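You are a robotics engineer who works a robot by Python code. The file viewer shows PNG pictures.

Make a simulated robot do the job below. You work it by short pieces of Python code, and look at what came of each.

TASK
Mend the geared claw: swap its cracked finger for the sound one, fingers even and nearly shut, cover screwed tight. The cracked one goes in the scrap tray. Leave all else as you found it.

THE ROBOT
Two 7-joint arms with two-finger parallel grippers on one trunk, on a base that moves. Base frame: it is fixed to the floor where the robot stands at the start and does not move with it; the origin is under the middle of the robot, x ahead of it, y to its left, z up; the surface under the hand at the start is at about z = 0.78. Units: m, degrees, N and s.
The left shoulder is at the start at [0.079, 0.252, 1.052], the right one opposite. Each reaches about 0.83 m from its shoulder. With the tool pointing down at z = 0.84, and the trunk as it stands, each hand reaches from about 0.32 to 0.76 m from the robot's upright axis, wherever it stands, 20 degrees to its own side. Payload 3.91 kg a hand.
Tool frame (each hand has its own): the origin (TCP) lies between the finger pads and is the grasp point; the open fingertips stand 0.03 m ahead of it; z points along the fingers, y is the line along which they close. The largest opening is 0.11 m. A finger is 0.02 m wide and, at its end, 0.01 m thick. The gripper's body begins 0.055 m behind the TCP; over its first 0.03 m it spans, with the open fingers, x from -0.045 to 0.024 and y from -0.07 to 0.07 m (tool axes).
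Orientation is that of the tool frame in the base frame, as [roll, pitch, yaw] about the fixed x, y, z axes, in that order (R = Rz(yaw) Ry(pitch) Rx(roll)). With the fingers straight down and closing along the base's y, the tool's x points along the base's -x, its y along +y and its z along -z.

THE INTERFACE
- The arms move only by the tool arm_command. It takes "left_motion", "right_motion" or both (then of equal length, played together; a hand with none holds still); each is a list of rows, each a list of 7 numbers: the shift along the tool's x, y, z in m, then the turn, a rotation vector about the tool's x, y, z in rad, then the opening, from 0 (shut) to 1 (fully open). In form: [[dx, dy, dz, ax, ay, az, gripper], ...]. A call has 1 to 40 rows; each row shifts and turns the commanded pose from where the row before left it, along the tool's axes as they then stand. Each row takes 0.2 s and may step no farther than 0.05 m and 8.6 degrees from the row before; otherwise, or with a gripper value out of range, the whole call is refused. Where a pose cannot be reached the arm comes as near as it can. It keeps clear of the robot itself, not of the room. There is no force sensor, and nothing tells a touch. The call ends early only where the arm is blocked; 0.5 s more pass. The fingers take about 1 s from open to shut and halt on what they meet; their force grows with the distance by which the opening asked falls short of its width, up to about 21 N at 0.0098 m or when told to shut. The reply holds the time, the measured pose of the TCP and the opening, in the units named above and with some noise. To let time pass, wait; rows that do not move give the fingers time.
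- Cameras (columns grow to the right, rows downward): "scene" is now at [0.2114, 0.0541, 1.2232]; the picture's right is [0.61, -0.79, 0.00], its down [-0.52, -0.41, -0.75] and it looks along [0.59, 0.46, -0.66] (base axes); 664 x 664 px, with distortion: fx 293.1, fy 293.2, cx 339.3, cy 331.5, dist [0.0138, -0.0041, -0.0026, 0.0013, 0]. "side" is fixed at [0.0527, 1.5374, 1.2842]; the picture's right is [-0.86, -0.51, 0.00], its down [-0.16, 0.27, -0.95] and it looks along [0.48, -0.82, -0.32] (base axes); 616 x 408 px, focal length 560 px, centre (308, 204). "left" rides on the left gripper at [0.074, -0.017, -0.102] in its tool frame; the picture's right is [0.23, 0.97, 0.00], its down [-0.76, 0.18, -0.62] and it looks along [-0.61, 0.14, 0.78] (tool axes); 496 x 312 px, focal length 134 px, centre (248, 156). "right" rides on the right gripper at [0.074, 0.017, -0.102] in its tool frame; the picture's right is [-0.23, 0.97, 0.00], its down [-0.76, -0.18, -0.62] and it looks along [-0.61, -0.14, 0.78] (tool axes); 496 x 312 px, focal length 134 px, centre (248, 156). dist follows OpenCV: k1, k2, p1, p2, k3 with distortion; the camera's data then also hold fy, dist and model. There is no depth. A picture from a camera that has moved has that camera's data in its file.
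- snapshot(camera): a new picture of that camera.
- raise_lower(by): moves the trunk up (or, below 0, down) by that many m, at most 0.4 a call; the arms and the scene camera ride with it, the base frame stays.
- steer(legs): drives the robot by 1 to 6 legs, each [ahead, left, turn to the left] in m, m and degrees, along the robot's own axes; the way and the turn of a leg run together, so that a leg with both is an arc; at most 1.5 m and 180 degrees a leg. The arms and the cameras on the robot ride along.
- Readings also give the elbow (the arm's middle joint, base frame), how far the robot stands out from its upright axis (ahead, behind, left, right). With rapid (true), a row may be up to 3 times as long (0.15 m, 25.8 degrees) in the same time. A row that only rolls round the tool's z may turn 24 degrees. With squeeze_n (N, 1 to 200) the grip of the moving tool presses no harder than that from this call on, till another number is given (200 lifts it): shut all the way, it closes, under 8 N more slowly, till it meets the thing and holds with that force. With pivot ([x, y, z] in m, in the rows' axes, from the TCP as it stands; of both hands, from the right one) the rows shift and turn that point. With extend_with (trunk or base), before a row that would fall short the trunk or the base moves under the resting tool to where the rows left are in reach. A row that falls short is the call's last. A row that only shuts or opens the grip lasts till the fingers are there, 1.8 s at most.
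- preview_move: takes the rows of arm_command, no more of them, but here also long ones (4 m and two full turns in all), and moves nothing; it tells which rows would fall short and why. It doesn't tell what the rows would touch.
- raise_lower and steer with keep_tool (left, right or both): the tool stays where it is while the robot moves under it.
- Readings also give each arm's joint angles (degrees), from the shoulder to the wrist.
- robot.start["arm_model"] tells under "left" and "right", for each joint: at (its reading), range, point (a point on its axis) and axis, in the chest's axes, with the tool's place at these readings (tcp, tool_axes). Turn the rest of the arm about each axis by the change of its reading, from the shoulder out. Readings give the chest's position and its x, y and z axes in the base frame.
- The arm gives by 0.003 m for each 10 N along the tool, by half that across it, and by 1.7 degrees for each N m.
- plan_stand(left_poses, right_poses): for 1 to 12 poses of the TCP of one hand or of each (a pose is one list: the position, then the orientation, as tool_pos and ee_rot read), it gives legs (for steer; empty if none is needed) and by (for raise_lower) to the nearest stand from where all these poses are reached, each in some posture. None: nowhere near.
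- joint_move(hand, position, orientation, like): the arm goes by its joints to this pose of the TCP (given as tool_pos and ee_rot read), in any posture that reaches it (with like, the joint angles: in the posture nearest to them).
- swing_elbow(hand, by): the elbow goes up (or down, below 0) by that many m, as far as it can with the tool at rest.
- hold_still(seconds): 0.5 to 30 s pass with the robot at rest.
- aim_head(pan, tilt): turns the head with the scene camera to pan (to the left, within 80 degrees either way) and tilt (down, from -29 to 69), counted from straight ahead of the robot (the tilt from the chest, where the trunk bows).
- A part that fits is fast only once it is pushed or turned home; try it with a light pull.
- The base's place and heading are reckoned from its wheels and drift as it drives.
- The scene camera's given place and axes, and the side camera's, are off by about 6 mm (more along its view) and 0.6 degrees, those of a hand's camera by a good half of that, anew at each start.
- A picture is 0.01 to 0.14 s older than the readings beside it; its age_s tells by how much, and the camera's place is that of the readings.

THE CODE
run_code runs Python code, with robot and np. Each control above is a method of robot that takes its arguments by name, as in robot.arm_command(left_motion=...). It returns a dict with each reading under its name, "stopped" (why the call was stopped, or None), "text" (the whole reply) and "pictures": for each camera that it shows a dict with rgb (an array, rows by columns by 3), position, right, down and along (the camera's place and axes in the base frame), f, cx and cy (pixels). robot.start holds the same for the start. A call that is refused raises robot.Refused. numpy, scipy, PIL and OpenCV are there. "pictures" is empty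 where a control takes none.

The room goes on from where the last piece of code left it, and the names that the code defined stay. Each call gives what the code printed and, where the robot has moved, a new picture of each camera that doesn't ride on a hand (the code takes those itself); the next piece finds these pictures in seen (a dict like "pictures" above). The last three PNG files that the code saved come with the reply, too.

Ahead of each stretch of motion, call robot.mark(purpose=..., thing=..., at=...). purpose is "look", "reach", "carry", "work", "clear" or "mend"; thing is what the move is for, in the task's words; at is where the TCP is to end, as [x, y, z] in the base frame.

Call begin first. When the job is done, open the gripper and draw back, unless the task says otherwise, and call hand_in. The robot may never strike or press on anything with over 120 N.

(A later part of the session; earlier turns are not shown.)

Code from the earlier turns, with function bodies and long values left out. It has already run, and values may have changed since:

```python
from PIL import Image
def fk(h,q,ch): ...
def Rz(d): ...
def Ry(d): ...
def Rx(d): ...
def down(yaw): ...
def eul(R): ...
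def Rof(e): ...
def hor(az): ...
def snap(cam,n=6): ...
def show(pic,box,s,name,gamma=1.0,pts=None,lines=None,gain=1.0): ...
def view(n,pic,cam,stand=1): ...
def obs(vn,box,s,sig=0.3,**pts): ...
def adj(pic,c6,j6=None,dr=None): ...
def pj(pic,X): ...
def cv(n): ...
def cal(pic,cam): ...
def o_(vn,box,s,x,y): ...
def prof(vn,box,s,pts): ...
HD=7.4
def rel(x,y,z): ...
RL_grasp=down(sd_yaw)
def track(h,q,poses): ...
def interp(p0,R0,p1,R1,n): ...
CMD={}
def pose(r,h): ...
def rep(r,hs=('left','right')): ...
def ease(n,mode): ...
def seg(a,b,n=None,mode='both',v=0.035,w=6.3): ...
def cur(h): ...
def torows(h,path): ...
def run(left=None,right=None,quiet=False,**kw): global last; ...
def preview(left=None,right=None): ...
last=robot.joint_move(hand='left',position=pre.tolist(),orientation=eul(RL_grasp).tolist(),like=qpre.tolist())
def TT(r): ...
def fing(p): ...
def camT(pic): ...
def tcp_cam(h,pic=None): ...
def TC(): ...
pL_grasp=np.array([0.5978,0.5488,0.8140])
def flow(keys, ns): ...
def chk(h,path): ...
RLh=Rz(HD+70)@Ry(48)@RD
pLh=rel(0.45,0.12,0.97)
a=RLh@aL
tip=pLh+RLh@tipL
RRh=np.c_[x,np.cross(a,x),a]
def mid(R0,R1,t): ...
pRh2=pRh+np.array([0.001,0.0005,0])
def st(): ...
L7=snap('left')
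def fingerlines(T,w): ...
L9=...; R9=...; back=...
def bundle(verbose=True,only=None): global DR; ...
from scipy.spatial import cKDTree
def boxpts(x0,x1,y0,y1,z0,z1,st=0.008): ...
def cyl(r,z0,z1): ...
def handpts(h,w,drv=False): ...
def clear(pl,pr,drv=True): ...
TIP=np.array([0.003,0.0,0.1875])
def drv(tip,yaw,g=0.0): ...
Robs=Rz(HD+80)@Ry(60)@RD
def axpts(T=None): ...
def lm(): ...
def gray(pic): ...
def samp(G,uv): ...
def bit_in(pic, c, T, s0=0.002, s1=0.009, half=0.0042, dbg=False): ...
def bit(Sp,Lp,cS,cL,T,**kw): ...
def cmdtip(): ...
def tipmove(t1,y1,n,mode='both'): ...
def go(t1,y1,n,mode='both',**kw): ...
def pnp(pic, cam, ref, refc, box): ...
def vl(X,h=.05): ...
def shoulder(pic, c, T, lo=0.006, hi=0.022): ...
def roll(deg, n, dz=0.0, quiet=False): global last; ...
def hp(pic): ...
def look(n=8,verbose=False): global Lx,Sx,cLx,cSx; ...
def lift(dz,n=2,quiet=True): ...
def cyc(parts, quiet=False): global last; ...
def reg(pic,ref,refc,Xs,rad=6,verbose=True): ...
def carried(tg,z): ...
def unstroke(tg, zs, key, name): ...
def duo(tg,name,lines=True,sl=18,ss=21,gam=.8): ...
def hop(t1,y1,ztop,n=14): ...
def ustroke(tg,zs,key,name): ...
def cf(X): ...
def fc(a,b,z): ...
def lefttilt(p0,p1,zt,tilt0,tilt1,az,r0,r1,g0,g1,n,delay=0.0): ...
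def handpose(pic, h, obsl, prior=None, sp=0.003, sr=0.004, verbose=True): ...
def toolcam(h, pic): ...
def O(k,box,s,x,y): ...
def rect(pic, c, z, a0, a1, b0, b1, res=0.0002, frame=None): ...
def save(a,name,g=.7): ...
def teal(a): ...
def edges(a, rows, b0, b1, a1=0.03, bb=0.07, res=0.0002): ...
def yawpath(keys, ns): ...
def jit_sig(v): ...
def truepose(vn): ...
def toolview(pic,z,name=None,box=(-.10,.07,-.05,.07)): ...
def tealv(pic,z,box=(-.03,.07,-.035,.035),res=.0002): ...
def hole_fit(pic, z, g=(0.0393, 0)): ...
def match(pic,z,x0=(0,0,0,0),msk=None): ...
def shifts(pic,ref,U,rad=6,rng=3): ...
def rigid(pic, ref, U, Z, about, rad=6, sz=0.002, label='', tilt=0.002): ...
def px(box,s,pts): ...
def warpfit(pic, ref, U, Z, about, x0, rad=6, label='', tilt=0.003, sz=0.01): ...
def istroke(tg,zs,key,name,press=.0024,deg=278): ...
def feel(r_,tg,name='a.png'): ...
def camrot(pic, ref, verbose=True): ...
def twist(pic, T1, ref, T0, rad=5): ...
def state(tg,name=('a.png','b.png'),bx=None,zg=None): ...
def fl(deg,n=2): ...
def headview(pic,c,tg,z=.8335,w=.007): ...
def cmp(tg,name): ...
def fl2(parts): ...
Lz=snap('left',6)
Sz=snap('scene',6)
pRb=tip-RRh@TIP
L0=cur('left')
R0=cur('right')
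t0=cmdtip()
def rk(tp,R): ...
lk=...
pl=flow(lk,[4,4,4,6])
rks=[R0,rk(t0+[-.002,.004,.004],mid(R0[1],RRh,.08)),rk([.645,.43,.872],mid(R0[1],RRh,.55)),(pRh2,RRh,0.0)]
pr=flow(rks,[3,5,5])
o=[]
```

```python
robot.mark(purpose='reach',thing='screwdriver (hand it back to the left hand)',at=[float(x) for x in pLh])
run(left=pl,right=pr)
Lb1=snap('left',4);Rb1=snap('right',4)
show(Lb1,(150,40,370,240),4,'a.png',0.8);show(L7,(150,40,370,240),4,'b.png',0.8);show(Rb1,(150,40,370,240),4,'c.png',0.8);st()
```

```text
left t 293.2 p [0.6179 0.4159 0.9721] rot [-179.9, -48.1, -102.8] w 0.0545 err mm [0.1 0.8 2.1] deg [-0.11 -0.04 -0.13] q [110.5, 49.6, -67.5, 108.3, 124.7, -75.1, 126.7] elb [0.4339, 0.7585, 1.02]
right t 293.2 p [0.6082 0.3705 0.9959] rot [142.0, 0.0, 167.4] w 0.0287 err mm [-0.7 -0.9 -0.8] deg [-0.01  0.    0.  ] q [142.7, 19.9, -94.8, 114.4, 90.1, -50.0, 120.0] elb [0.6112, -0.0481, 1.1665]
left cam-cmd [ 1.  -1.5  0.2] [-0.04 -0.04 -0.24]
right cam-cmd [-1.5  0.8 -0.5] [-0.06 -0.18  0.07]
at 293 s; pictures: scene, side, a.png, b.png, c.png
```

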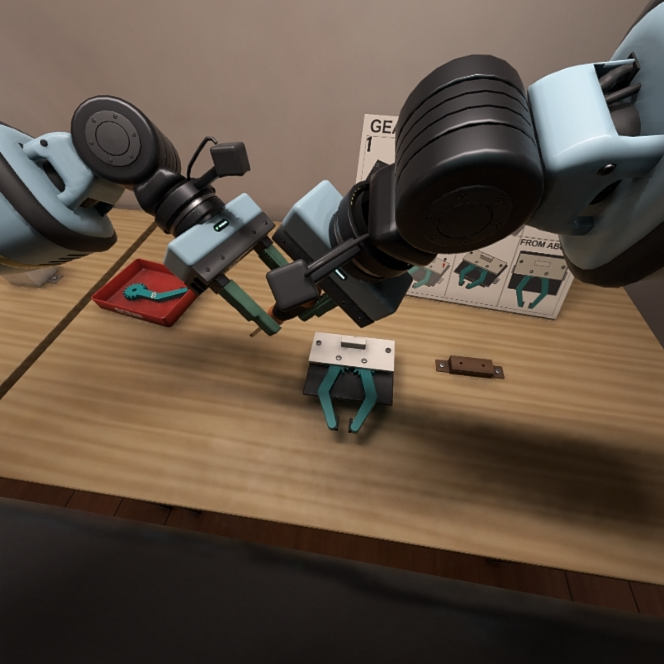

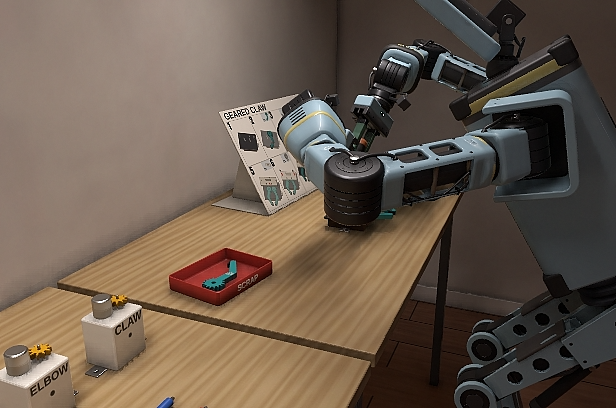

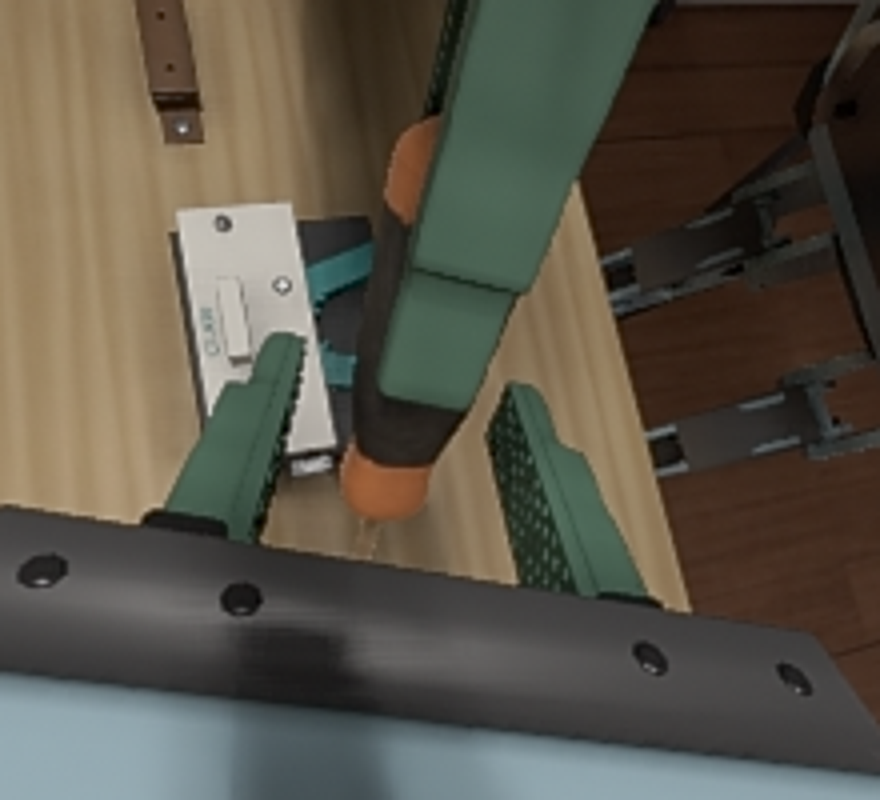

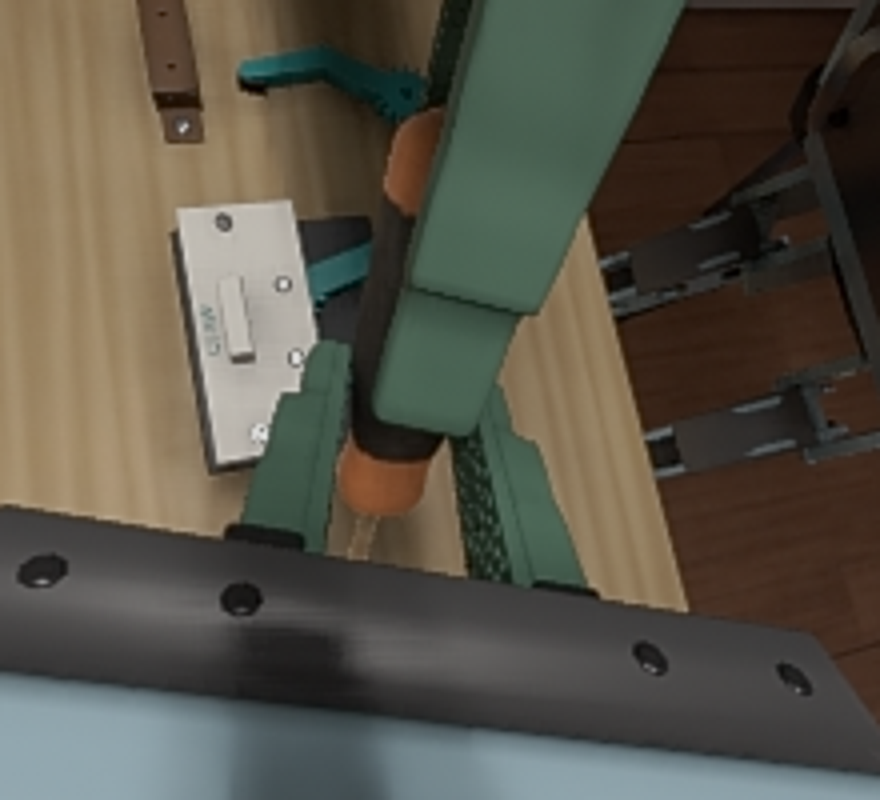

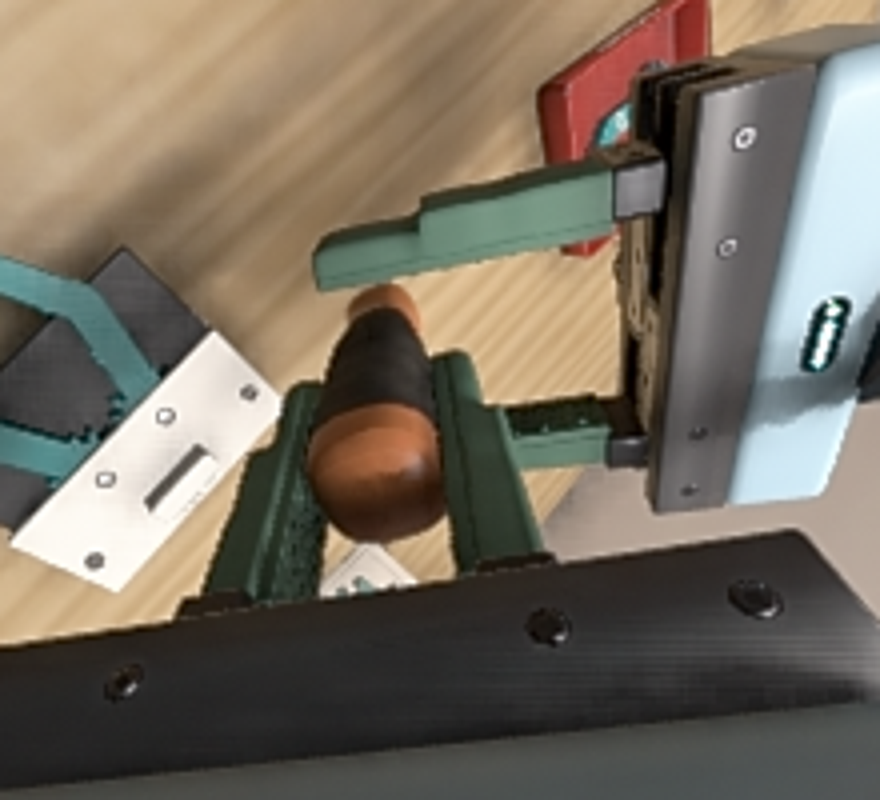

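```python
run(left=[(pLh,RLh,0.0)])
Lb2=snap('left',4)
show(Lb2,(150,40,370,240),4,'a.png',0.8)
print(robot.start['tool_pos'] if 'tool_pos' in robot.start else list(robot.start.keys()))
print(last['text'][:1500])
```

```text
left t 294.0 p [0.6171 0.4159 0.9701] rot [-180.0, -48.0, -102.9] w 0.0313 err mm [-0.7  0.8  0.1] deg [-0.  -0.  -0.3] q [110.5, 49.6, -67.5, 108.4, 124.8, -75.2, 126.7] elb [0.4339, 0.7585, 1.02]
['stopped', 'text', 'time', 'left_tool_pos', 'left_ee_rot', 'left_gripper_width', 'left_joint angles', 'left_elbow', 'right_tool_pos', 'right_ee_rot', 'right_gripper_width', 'right_joint angles', 'right_elbow', 'trunk travel left (down, up)', 'robot x, y, heading', 'stands out', 'chest position', 'chest axes', 'head pan, tilt', 'pictures', 'arm_model']
time: 294.0
left_tool_pos: [0.6171, 0.4159, 0.9701]
left_ee_rot: [-180.0, -48.0, -102.9]
left_gripper_width: 0.0313
left_joint angles: [110.5, 49.6, -67.5, 108.4, 124.8, -75.2, 126.7]
left_elbow: [0.4339, 0.7585, 1.02]
right_tool_pos: [0.6083, 0.3705, 0.9961]
right_ee_rot: [142.0, 0.1, 167.3]
right_gripper_width: 0.0287
right_joint angles: [142.8, 19.9, -94.8, 114.4, 90.0, -50.0, 120.1]
right_elbow: [0.6112, -0.0481, 1.1665]
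left joints allow a turn about the tool's z of: [310.0, -50.0]
trunk travel left (down, up): [-0.318, 0.196]
robot x, y, heading: [0.187, 0.2381, 7.4]
stands out: [0.559, 0.312, 0.563, 0.394]
chest position: [0.2472, 0.2437, 1.0686]
chest axes: [[0.8362, 0.108, -0.5376], [-0.1281, 0.9918, 0.0], [0.5332, 0.0689, 0.8432]]
head pan, tilt: [8.0, 52.0]
at 294 s; pictures: scene, side, a.png
```

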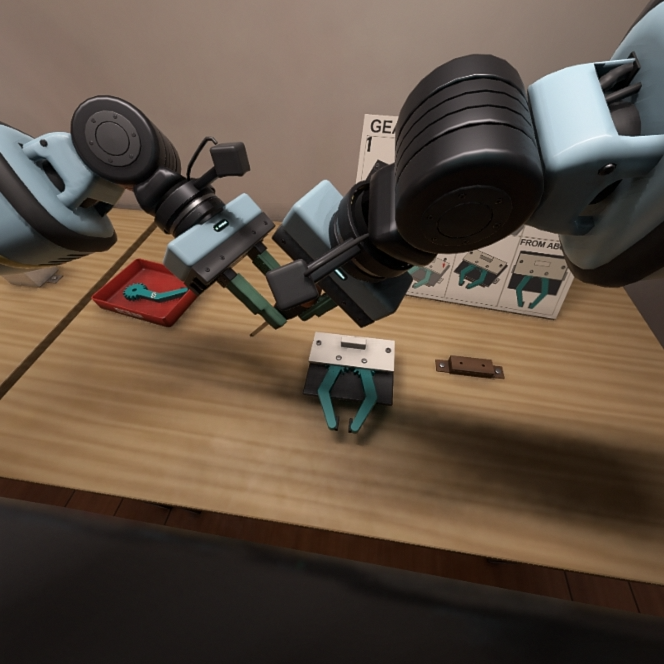

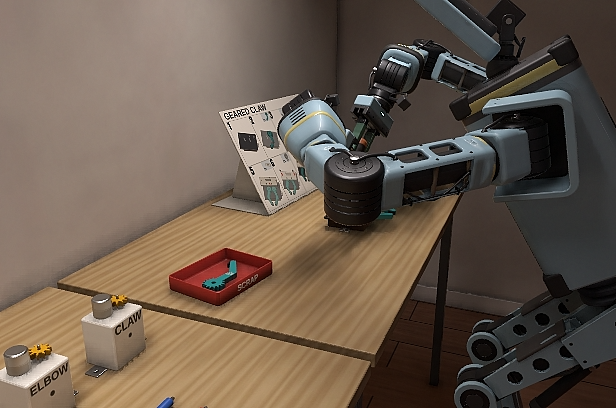

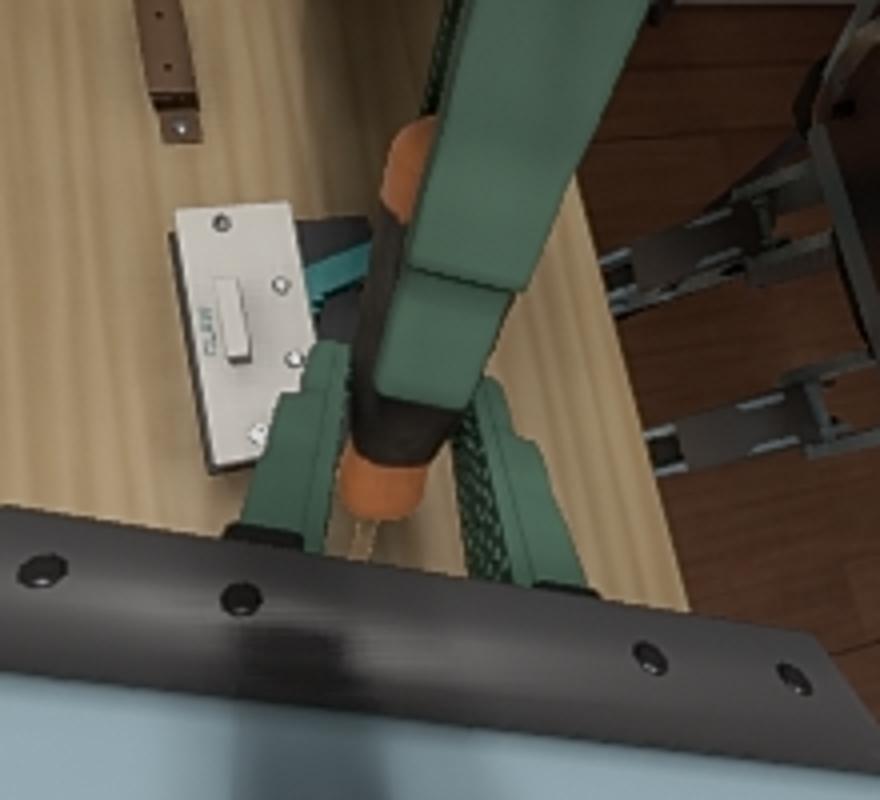

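```python
tipL=RLh.T@(tip-pLh);axL=RLh.T@a
pr1=[(pRh2,RRh,.46)]
pW=pRh2-a*0.06
Rrest=down(HD+0);prest=np.array([.53,.10,1.0])
pr2=flow([(pRh2,RRh,.46),(pW,RRh,.48),(np.array([.575,.25,1.055]),mid(RRh,Rrest,.4),.7),(prest,Rrest,1.0)],[4,4,7])
midp=(pLh+pL_grasp)/2;midp[2]=.935
pl2=[(pLh,RLh,0.0)]*4+flow([(pLh,RLh,0.0),(midp,mid(RLh,RL_grasp,.55),0.0),(pL_grasp+[0,0,.04],RL_grasp,0.0),(pL_grasp+[0,0,.008],RL_grasp,0.0)],[8,7,3])
chk('left',pl2);chk('right',pr2)
n=len(pl2);prr=pr2+[pr2[-1]]*(n-len(pr2))
dp=np.array([tipL-axL*s for s in np.linspace(0,.207,30)]);dr=np.where(np.linspace(0,.207,30)>.1,.0165,.003)
o=[];o2=[]
for l,r_ in zip(pl2,prr):
    A=l[0]+handpts('left',.031)@l[1].T;B=r_[0]+handpts('right',r_[2]*.11)@r_[1].T
    o.append(int(1e3*cKDTree(A).query(B)[0].min()));o2.append(int(1e3*(cKDTree(B).query(l[0]+dp@l[1].T)[0]-dr).min()))
print(o,o2)
print(np.array([np.r_[l[0]+l[1]@tipL,l[0]+l[1]@dp[-1]] for l in pl2]).round(3))
preview(left=pl2,right=prr)
```

```text
left 22 max step 0.0178 6.5
right 15 max step 0.0316 4.3
[13, 23, 38, 48, 51, 60, 74, 92, 117, 149, 183, 216, 247, 273, 289, 298, 306, 310, 310, 310, 310, 310] [7, 5, 4, 10, 13, 29, 53, 82, 116, 153, 193, 231, 265, 295, 319, 342, 363, 381, 393, 398, 403, 405]
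[[0.633 0.483 0.85  0.605 0.358 1.013]
 [0.633 0.483 0.85  0.605 0.358 1.013]
 [0.633 0.483 0.85  0.605 0.358 1.013]
 [0.633 0.483 0.85  0.605 0.358 1.013]
 [0.645 0.487 0.853 0.597 0.36  1.01 ]
 [0.657 0.493 0.855 0.589 0.366 1.004]
 [0.668 0.5   0.856 0.581 0.376 0.997]
 [0.679 0.508 0.857 0.573 0.388 0.989]
 [0.689 0.516 0.858 0.565 0.402 0.979]
 [0.698 0.522 0.859 0.558 0.417 0.969]
 [0.706 0.528 0.859 0.551 0.432 0.958]
 [0.714 0.531 0.86  0.545 0.447 0.947]
 [0.719 0.534 0.859 0.541 0.463 0.935]
 [0.724 0.537 0.856 0.536 0.481 0.921]
 [0.728 0.541 0.85  0.532 0.499 0.905]
 [0.73  0.544 0.844 0.529 0.518 0.888]
 [0.731 0.544 0.838 0.527 0.535 0.871]
 [0.732 0.54  0.831 0.527 0.548 0.855]
 [0.732 0.532 0.825 0.527 0.558 0.84 ]
 [0.732 0.532 0.812 0.527 0.558 0.827]
 [0.732 0.532 0.799 0.527 0.558 0.814]
 [0.732 0.532 0.793 0.527 0.558 0.808]]
right hand would fall short: row 15 (row 15: the arm would meet the robot's body; short by 0.006 m and 3.0 degrees; the last pose is in reach with the trunk moved by -0.05 m; with extend_with the robot looks for a place from which the rows are in reach)
at 294 s; pictures: scene, side
```

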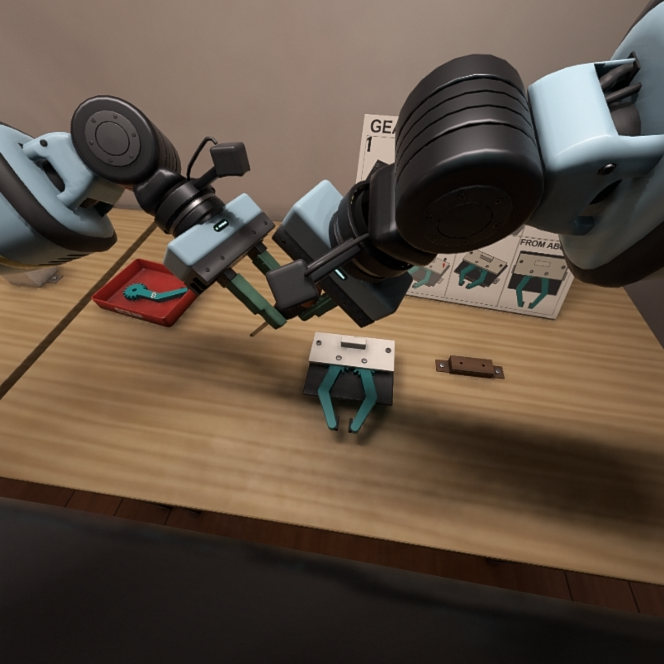

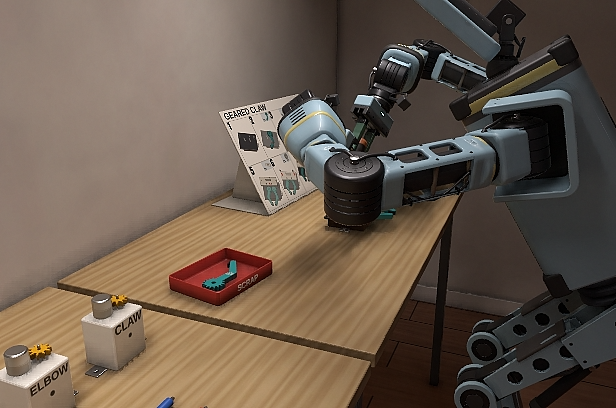

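```python
Rrest=mid(RRh,down(HD-5),.8);prest=np.array([.60,.15,1.02])
pW=pRh2-a*0.06
pr2=[(pRh2-a*s,RRh,.48) for s in(.006,.02,.04,.06)]+flow([(pRh2-a*.04,RRh,.48),(pW,RRh,.48),(np.array([.598,.26,1.058]),mid(RRh,Rrest,.45),.7),(prest,Rrest,1.0)],[1,4,6])[1:]
chk('right',pr2)
n=len(pl2);prr=pr2+[pr2[-1]]*(n-len(pr2))
o=[];o2=[]
for l,r_ in zip(pl2,prr):
    A=l[0]+handpts('left',.031)@l[1].T;B=r_[0]+handpts('right',r_[2]*.11)@r_[1].T
    o.append(int(1e3*cKDTree(A).query(B)[0].min()));o2.append(int(1e3*(cKDTree(B).query(l[0]+dp@l[1].T)[0]-dr).min()))
print(o,o2);print(np.array([p[0] for p in pr2]).round(3))
pv=preview(left=pl2,right=prr)
```

```text
right 14 max step 0.0256 3.7
[12, 25, 37, 48, 49, 54, 63, 79, 101, 129, 160, 189, 211, 222, 234, 245, 253, 259, 257, 260, 260, 260] [9, 9, 9, 10, 15, 30, 53, 80, 110, 143, 178, 210, 238, 262, 285, 308, 329, 344, 350, 356, 363, 366]
[[0.608 0.368 1.001]
 [0.606 0.359 1.012]
 [0.604 0.347 1.028]
 [0.601 0.335 1.044]
 [0.6   0.319 1.05 ]
 [0.599 0.3   1.054]
 [0.598 0.28  1.057]
 [0.598 0.26  1.058]
 [0.598 0.239 1.055]
 [0.599 0.215 1.048]
 [0.599 0.191 1.039]
 [0.599 0.17  1.03 ]
 [0.6   0.156 1.023]
 [0.6   0.15  1.02 ]]
every row is in reach
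at 294 s; pictures: scene, side
```

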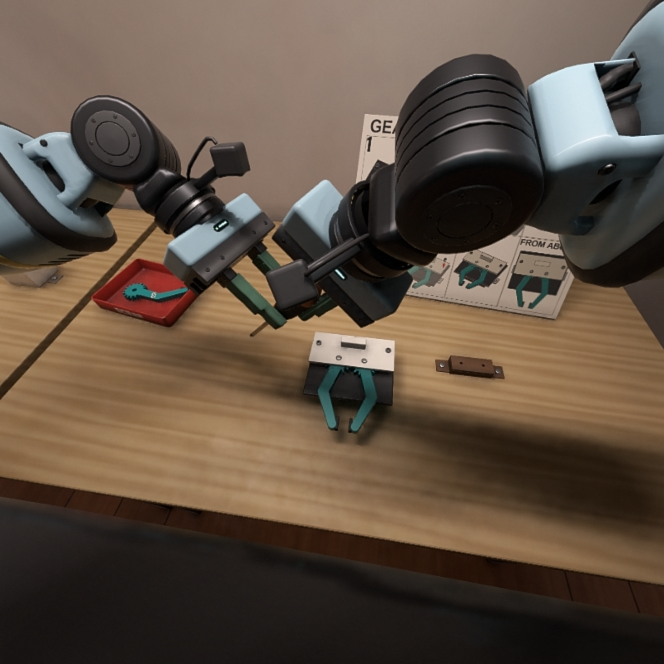

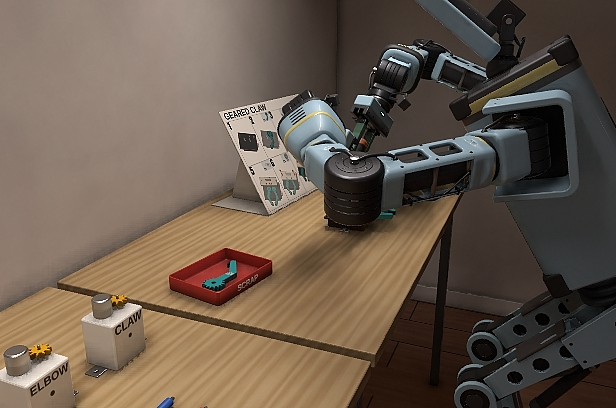

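```python
robot.mark(purpose='clear',thing='screwdriver (right hand lets go)',at=[float(x) for x in pRh2])
run(right=[(pRh2,RRh,.48)])
Lb3=snap('left',3)
w=last['left_gripper_width'];print(w)
assert 0.029<w<0.033
pl2=[(pLh,RLh,0.0)]*4+flow([(pLh,RLh,0.0),(midp,mid(RLh,RL_grasp,.55),0.0),(pL_grasp+[0,0,.04],RL_grasp,0.0),(pL_grasp+[0,0,.012],RL_grasp,0.0),(pL_grasp+[0,0,.0015],RL_grasp,0.0)],[8,7,2,2])
robot.mark(purpose='carry',thing='screwdriver back to its place',at=[float(x) for x in pL_grasp+[0,0,.0015]])
run(left=pl2,right=pr2)
Lb4=snap('left',4);Sb4=snap('scene',4)
show(Lb3,(150,40,370,240),4,'a.png',0.8);show(Lb4,(100,20,400,260),4,'b.png',0.8);show(Sb4,(60,220,360,500),4,'c.png',0.8);st()
```

```text
right t 294.8 p [0.6083 0.3706 0.9961] rot [142.0, 0.1, 167.3] w 0.0527 err mm [-0.6 -0.8 -0.6] deg [-0.03 -0.1  -0.1 ] q [142.8, 19.9, -94.8, 114.4, 90.0, -50.0, 120.1] elb [0.6112, -0.0481, 1.1665]
0.0313
left t 299.9 p [0.5978 0.5498 0.8153] rot [-179.9, -0.3, 172.7] w 0.0313 err mm [ 0.   1.  -0.2] deg [-0.06  0.31 -0.18] q [105.3, 56.8, -77.3, 119.9, 80.9, -92.9, 47.1] elb [0.3962, 0.7854, 0.9951]
right t 299.9 p [0.5998 0.1491 1.0206] rot [172.4, 0.9, 179.5] w 0.1098 err mm [-0.2 -0.9  0.6] deg [ 0.02 -0.1   0.05] q [150.4, 43.4, -91.1, 122.3, 115.9, -86.6, 87.5] elb [0.5545, -0.1805, 1.1727]
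left cam-cmd [ 0.7 -0.8 -0.3] [-0.19  0.2  -0.23]
right cam-cmd [-1.2  0.1  0.6] [-0.   -0.11  0.01]
at 300 s; pictures: scene, side, a.png, b.png, c.png
```

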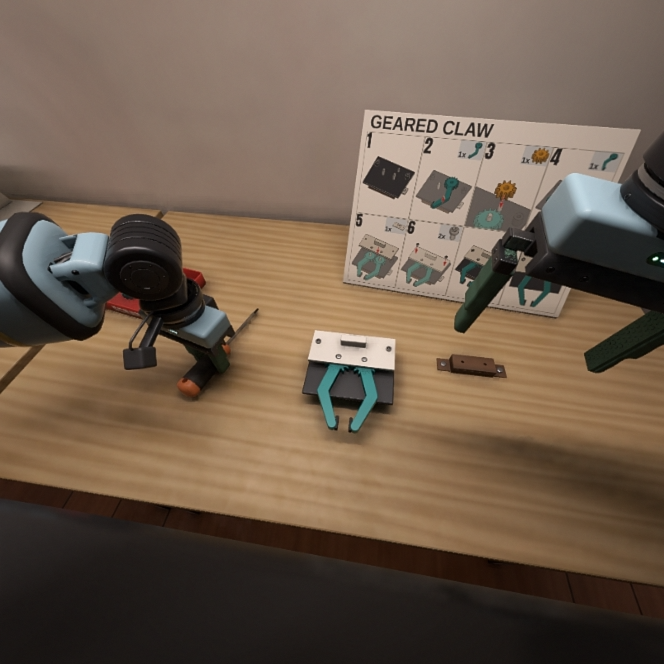

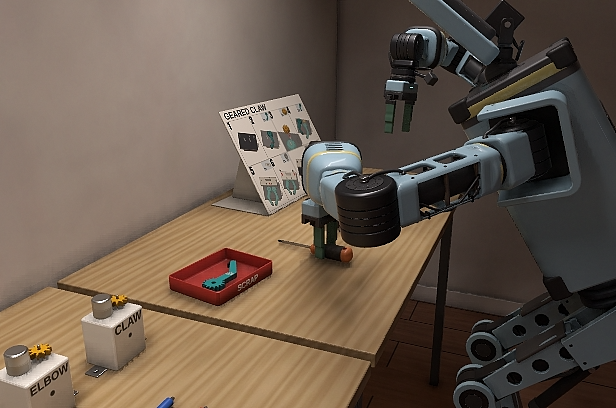

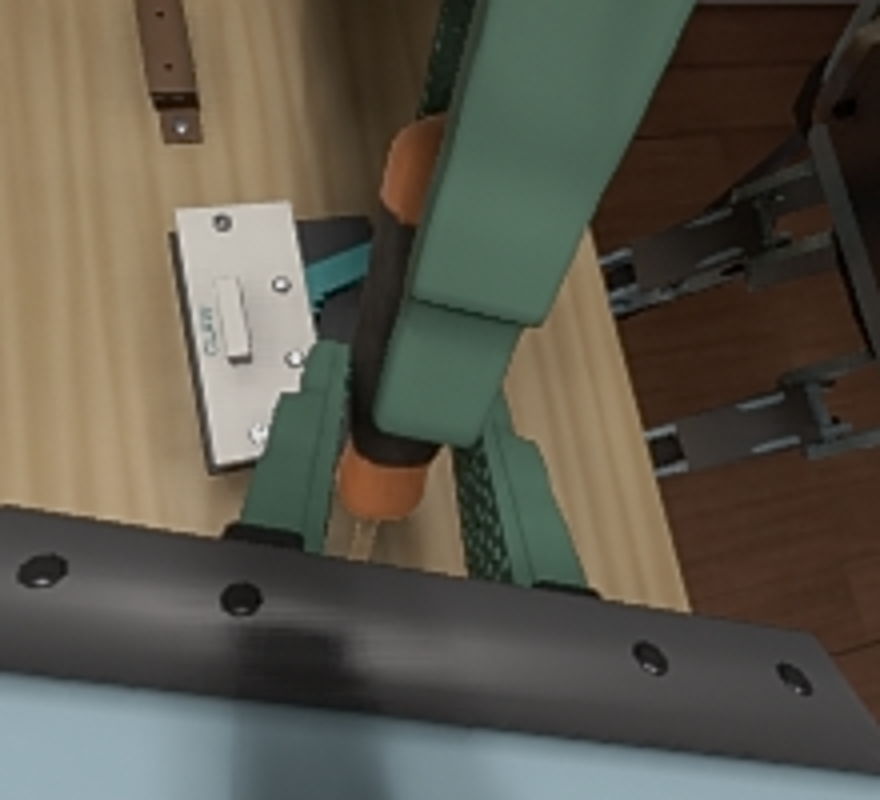

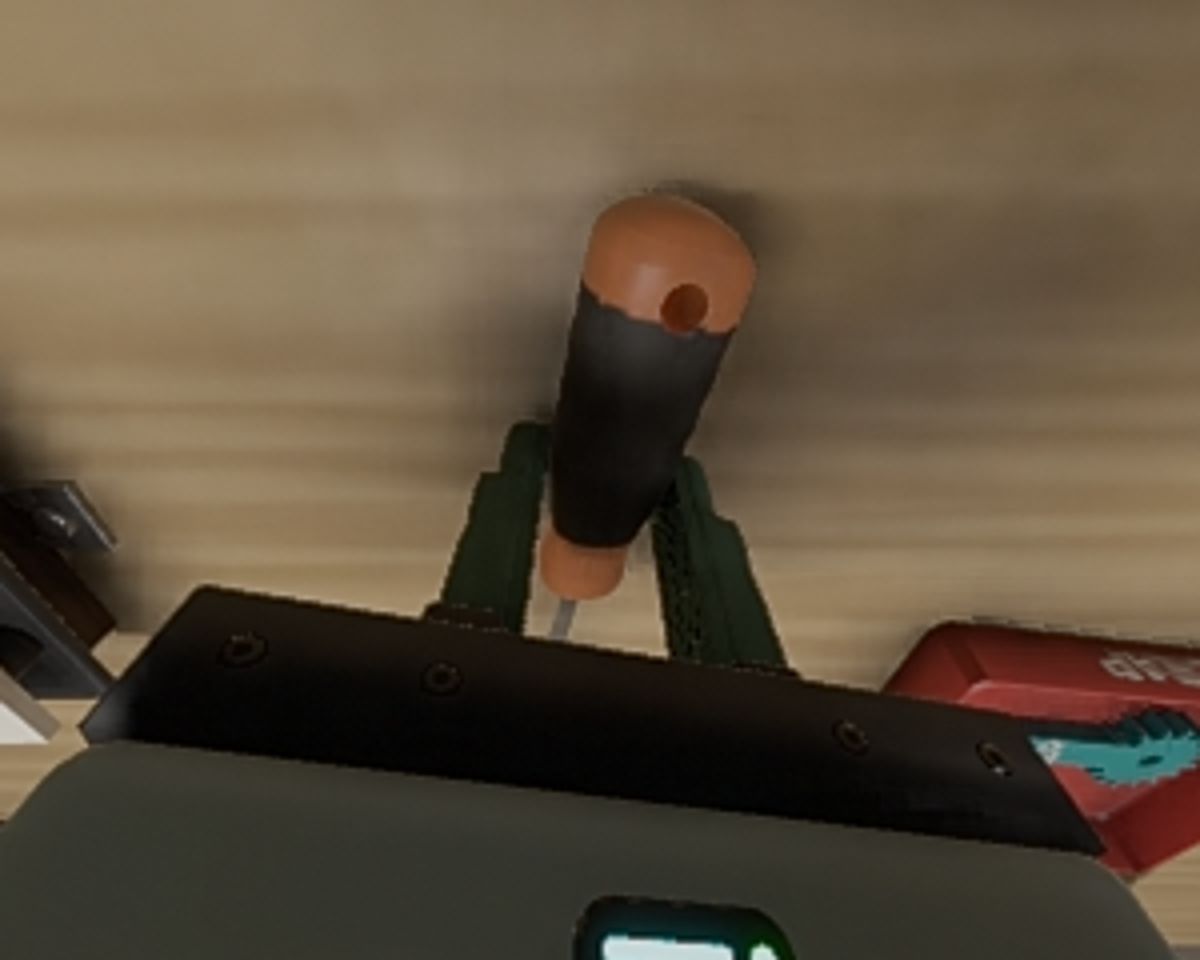

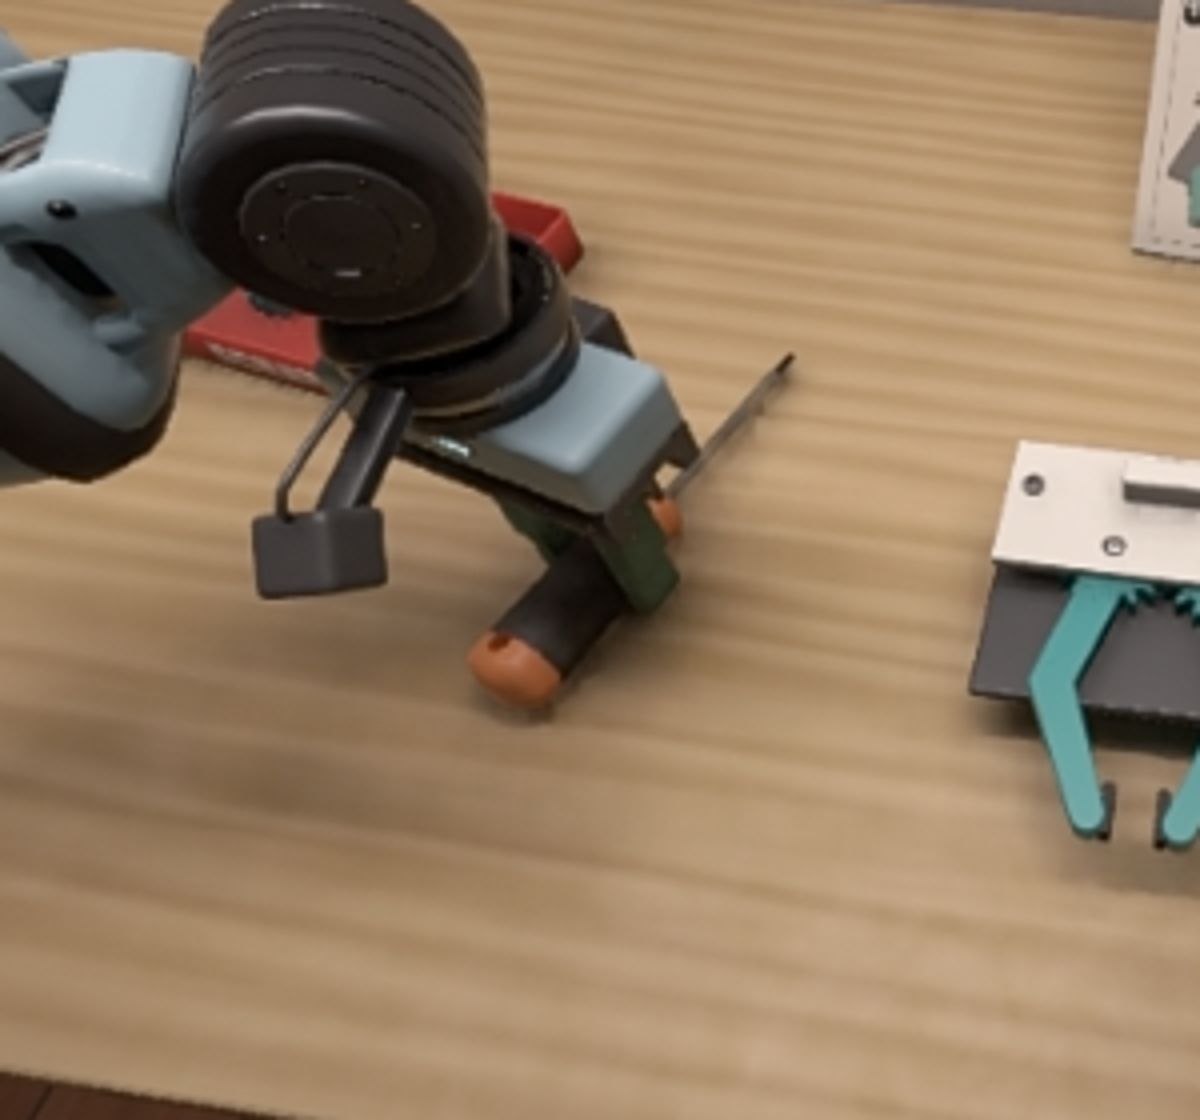

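```python
p0=CMD['left'][0].copy();pend=np.array([.575,.60,.99])
pl3=flow([(p0,RL_grasp,.48),(p0+[0,0,.045],RL_grasp,.55),(pend,RL_grasp,1.0)],[3,6])
chk('left',pl3);pv=preview(left=pl3)
assert 'every row is in reach' in pv['text']
robot.mark(purpose='clear',thing='screwdriver',at=[float(x) for x in pend])
run(left=[(p0,RL_grasp,.48)])
run(left=pl3)
Sf=snap('scene',8);Lf=snap('left',6);Rf=snap('right',6);Df=snap('side',6)
show(Sf,(80,230,520,460),3,'a.png',0.8);show(Lf,(0,0,496,312),2,'b.png',0.8);show(Rf,(0,0,496,312),2,'c.png',0.8)
```

```text
left 9 max step 0.0318 0.0
every row is in reach
left t 300.4 p [0.5979 0.5498 0.8152] rot [-179.9, -0.3, 172.7] w 0.0535 err mm [ 0.1  1.  -0.3] deg [-0.06  0.31 -0.18] q [105.3, 56.8, -77.3, 119.8, 80.9, -92.9, 47.1] elb [0.3962, 0.7854, 0.9951]
left t 302.6 p [0.5755 0.6019 0.9918] rot [180.0, -0.2, 172.7] w 0.1098 err mm [0.5 1.9 1.8] deg [ 0.03  0.2  -0.18] q [126.7, 63.6, -70.0, 117.7, 103.0, -109.6, 42.1] elb [0.367, 0.8025, 1.0746]
at 303 s; pictures: scene, side, a.png, b.png, c.png
```

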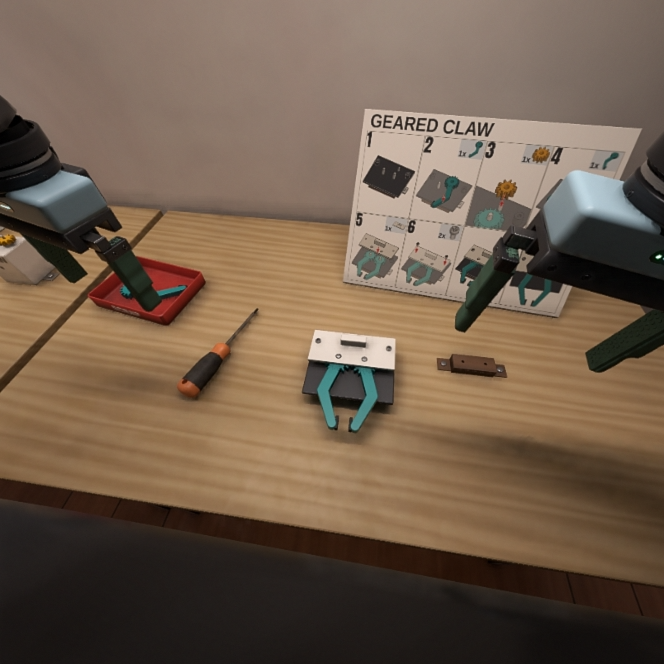

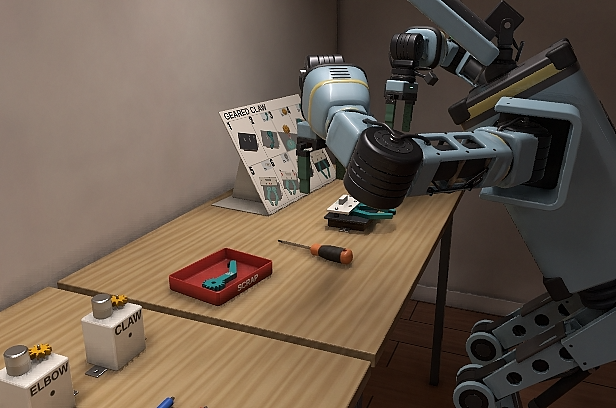

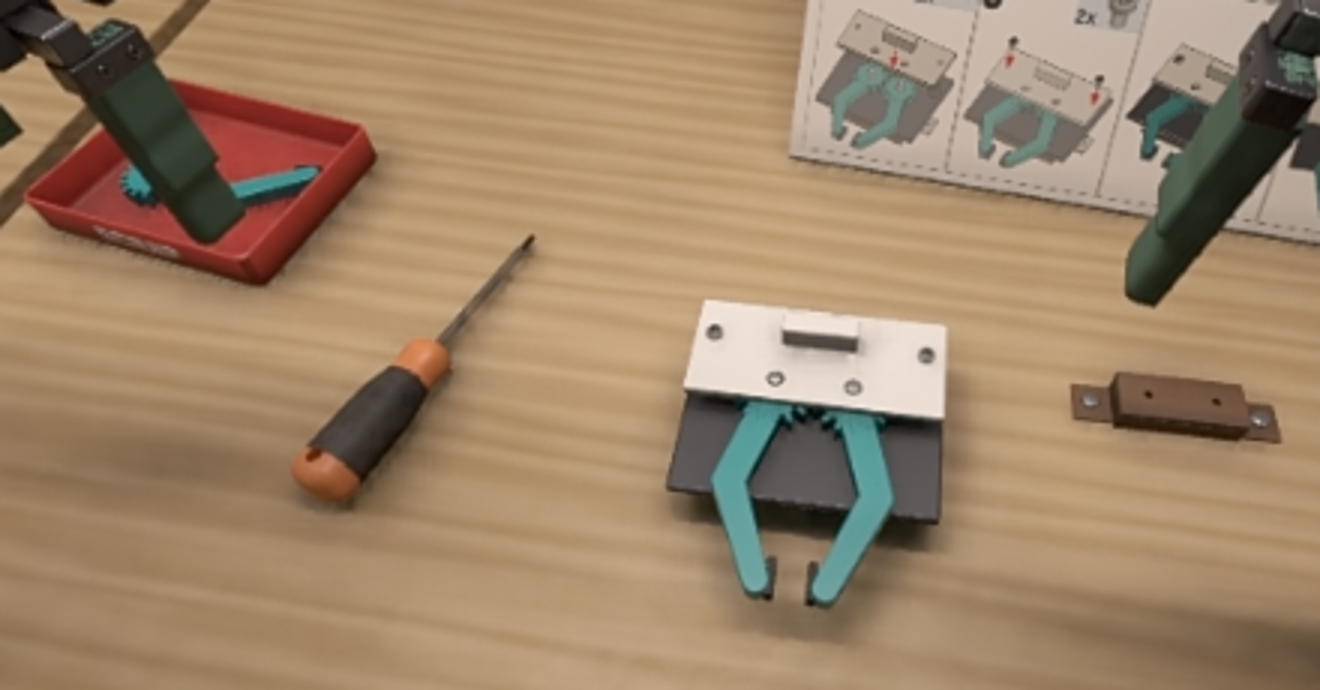

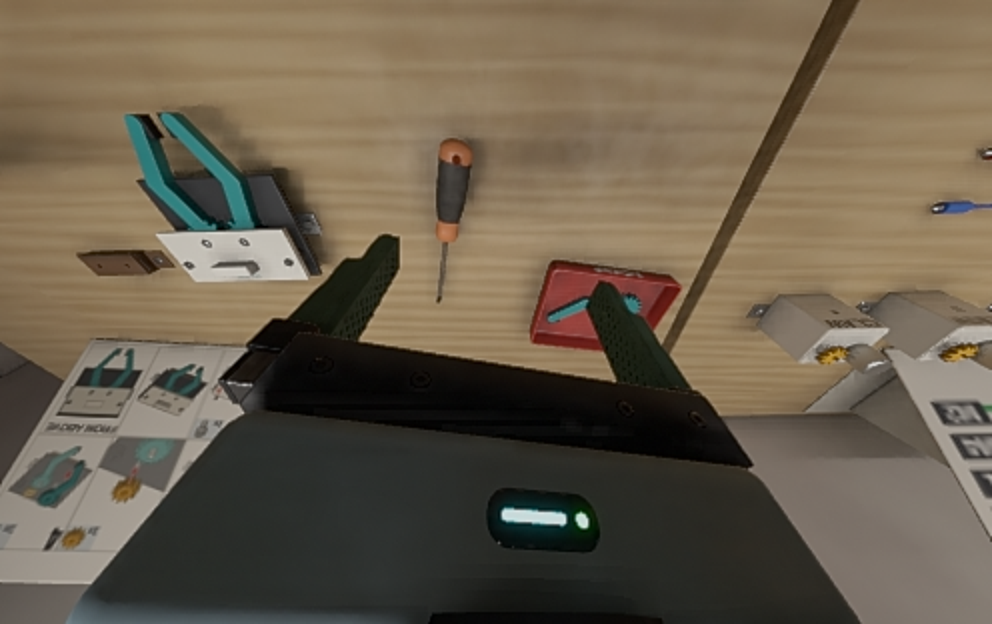

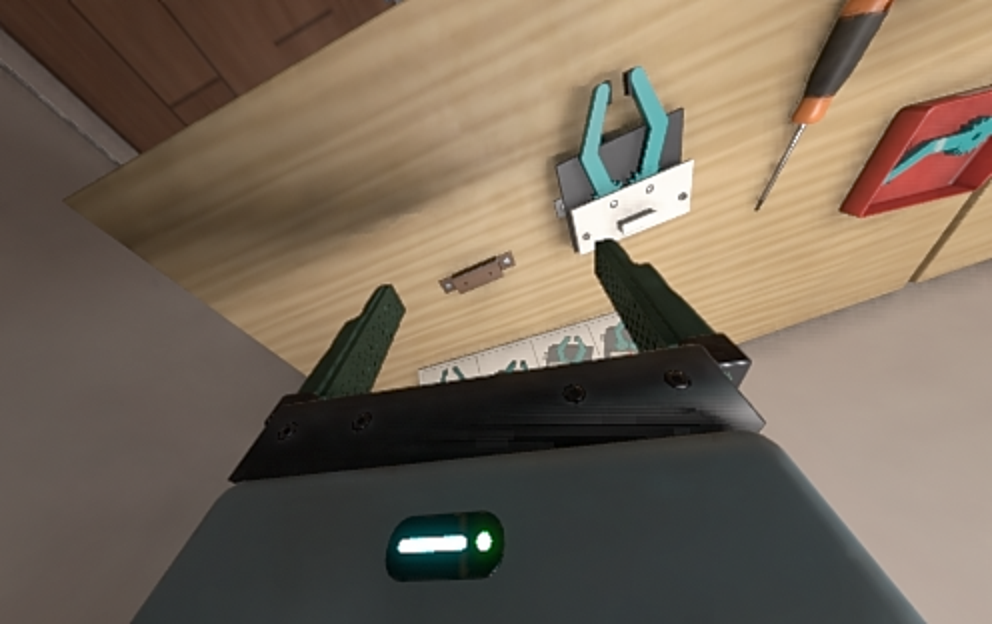

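```python
D0=robot.start['pictures']['side']
Df=snap('side',16)
A=show(D0,(0,90,480,408),2,None,0.8);B=show(Df,(0,90,480,408),2,None,0.8)
im=Image.new('RGB',(A.width,A.height*2));im.paste(A,(0,0));im.paste(B,(0,A.height));im.save('a.png')
A=show(D0,(310,180,410,245),10,None,0.8);B=show(Df,(310,180,410,245),10,None,0.8)
im=Image.new('RGB',(A.width,A.height*2));im.paste(A,(0,0));im.paste(B,(0,A.height));im.save('b.png')
show(Sf,(290,315,410,445),9,'c.png',0.9)
```

```text
at 303 s; pictures: a.png, b.png, c.png
```

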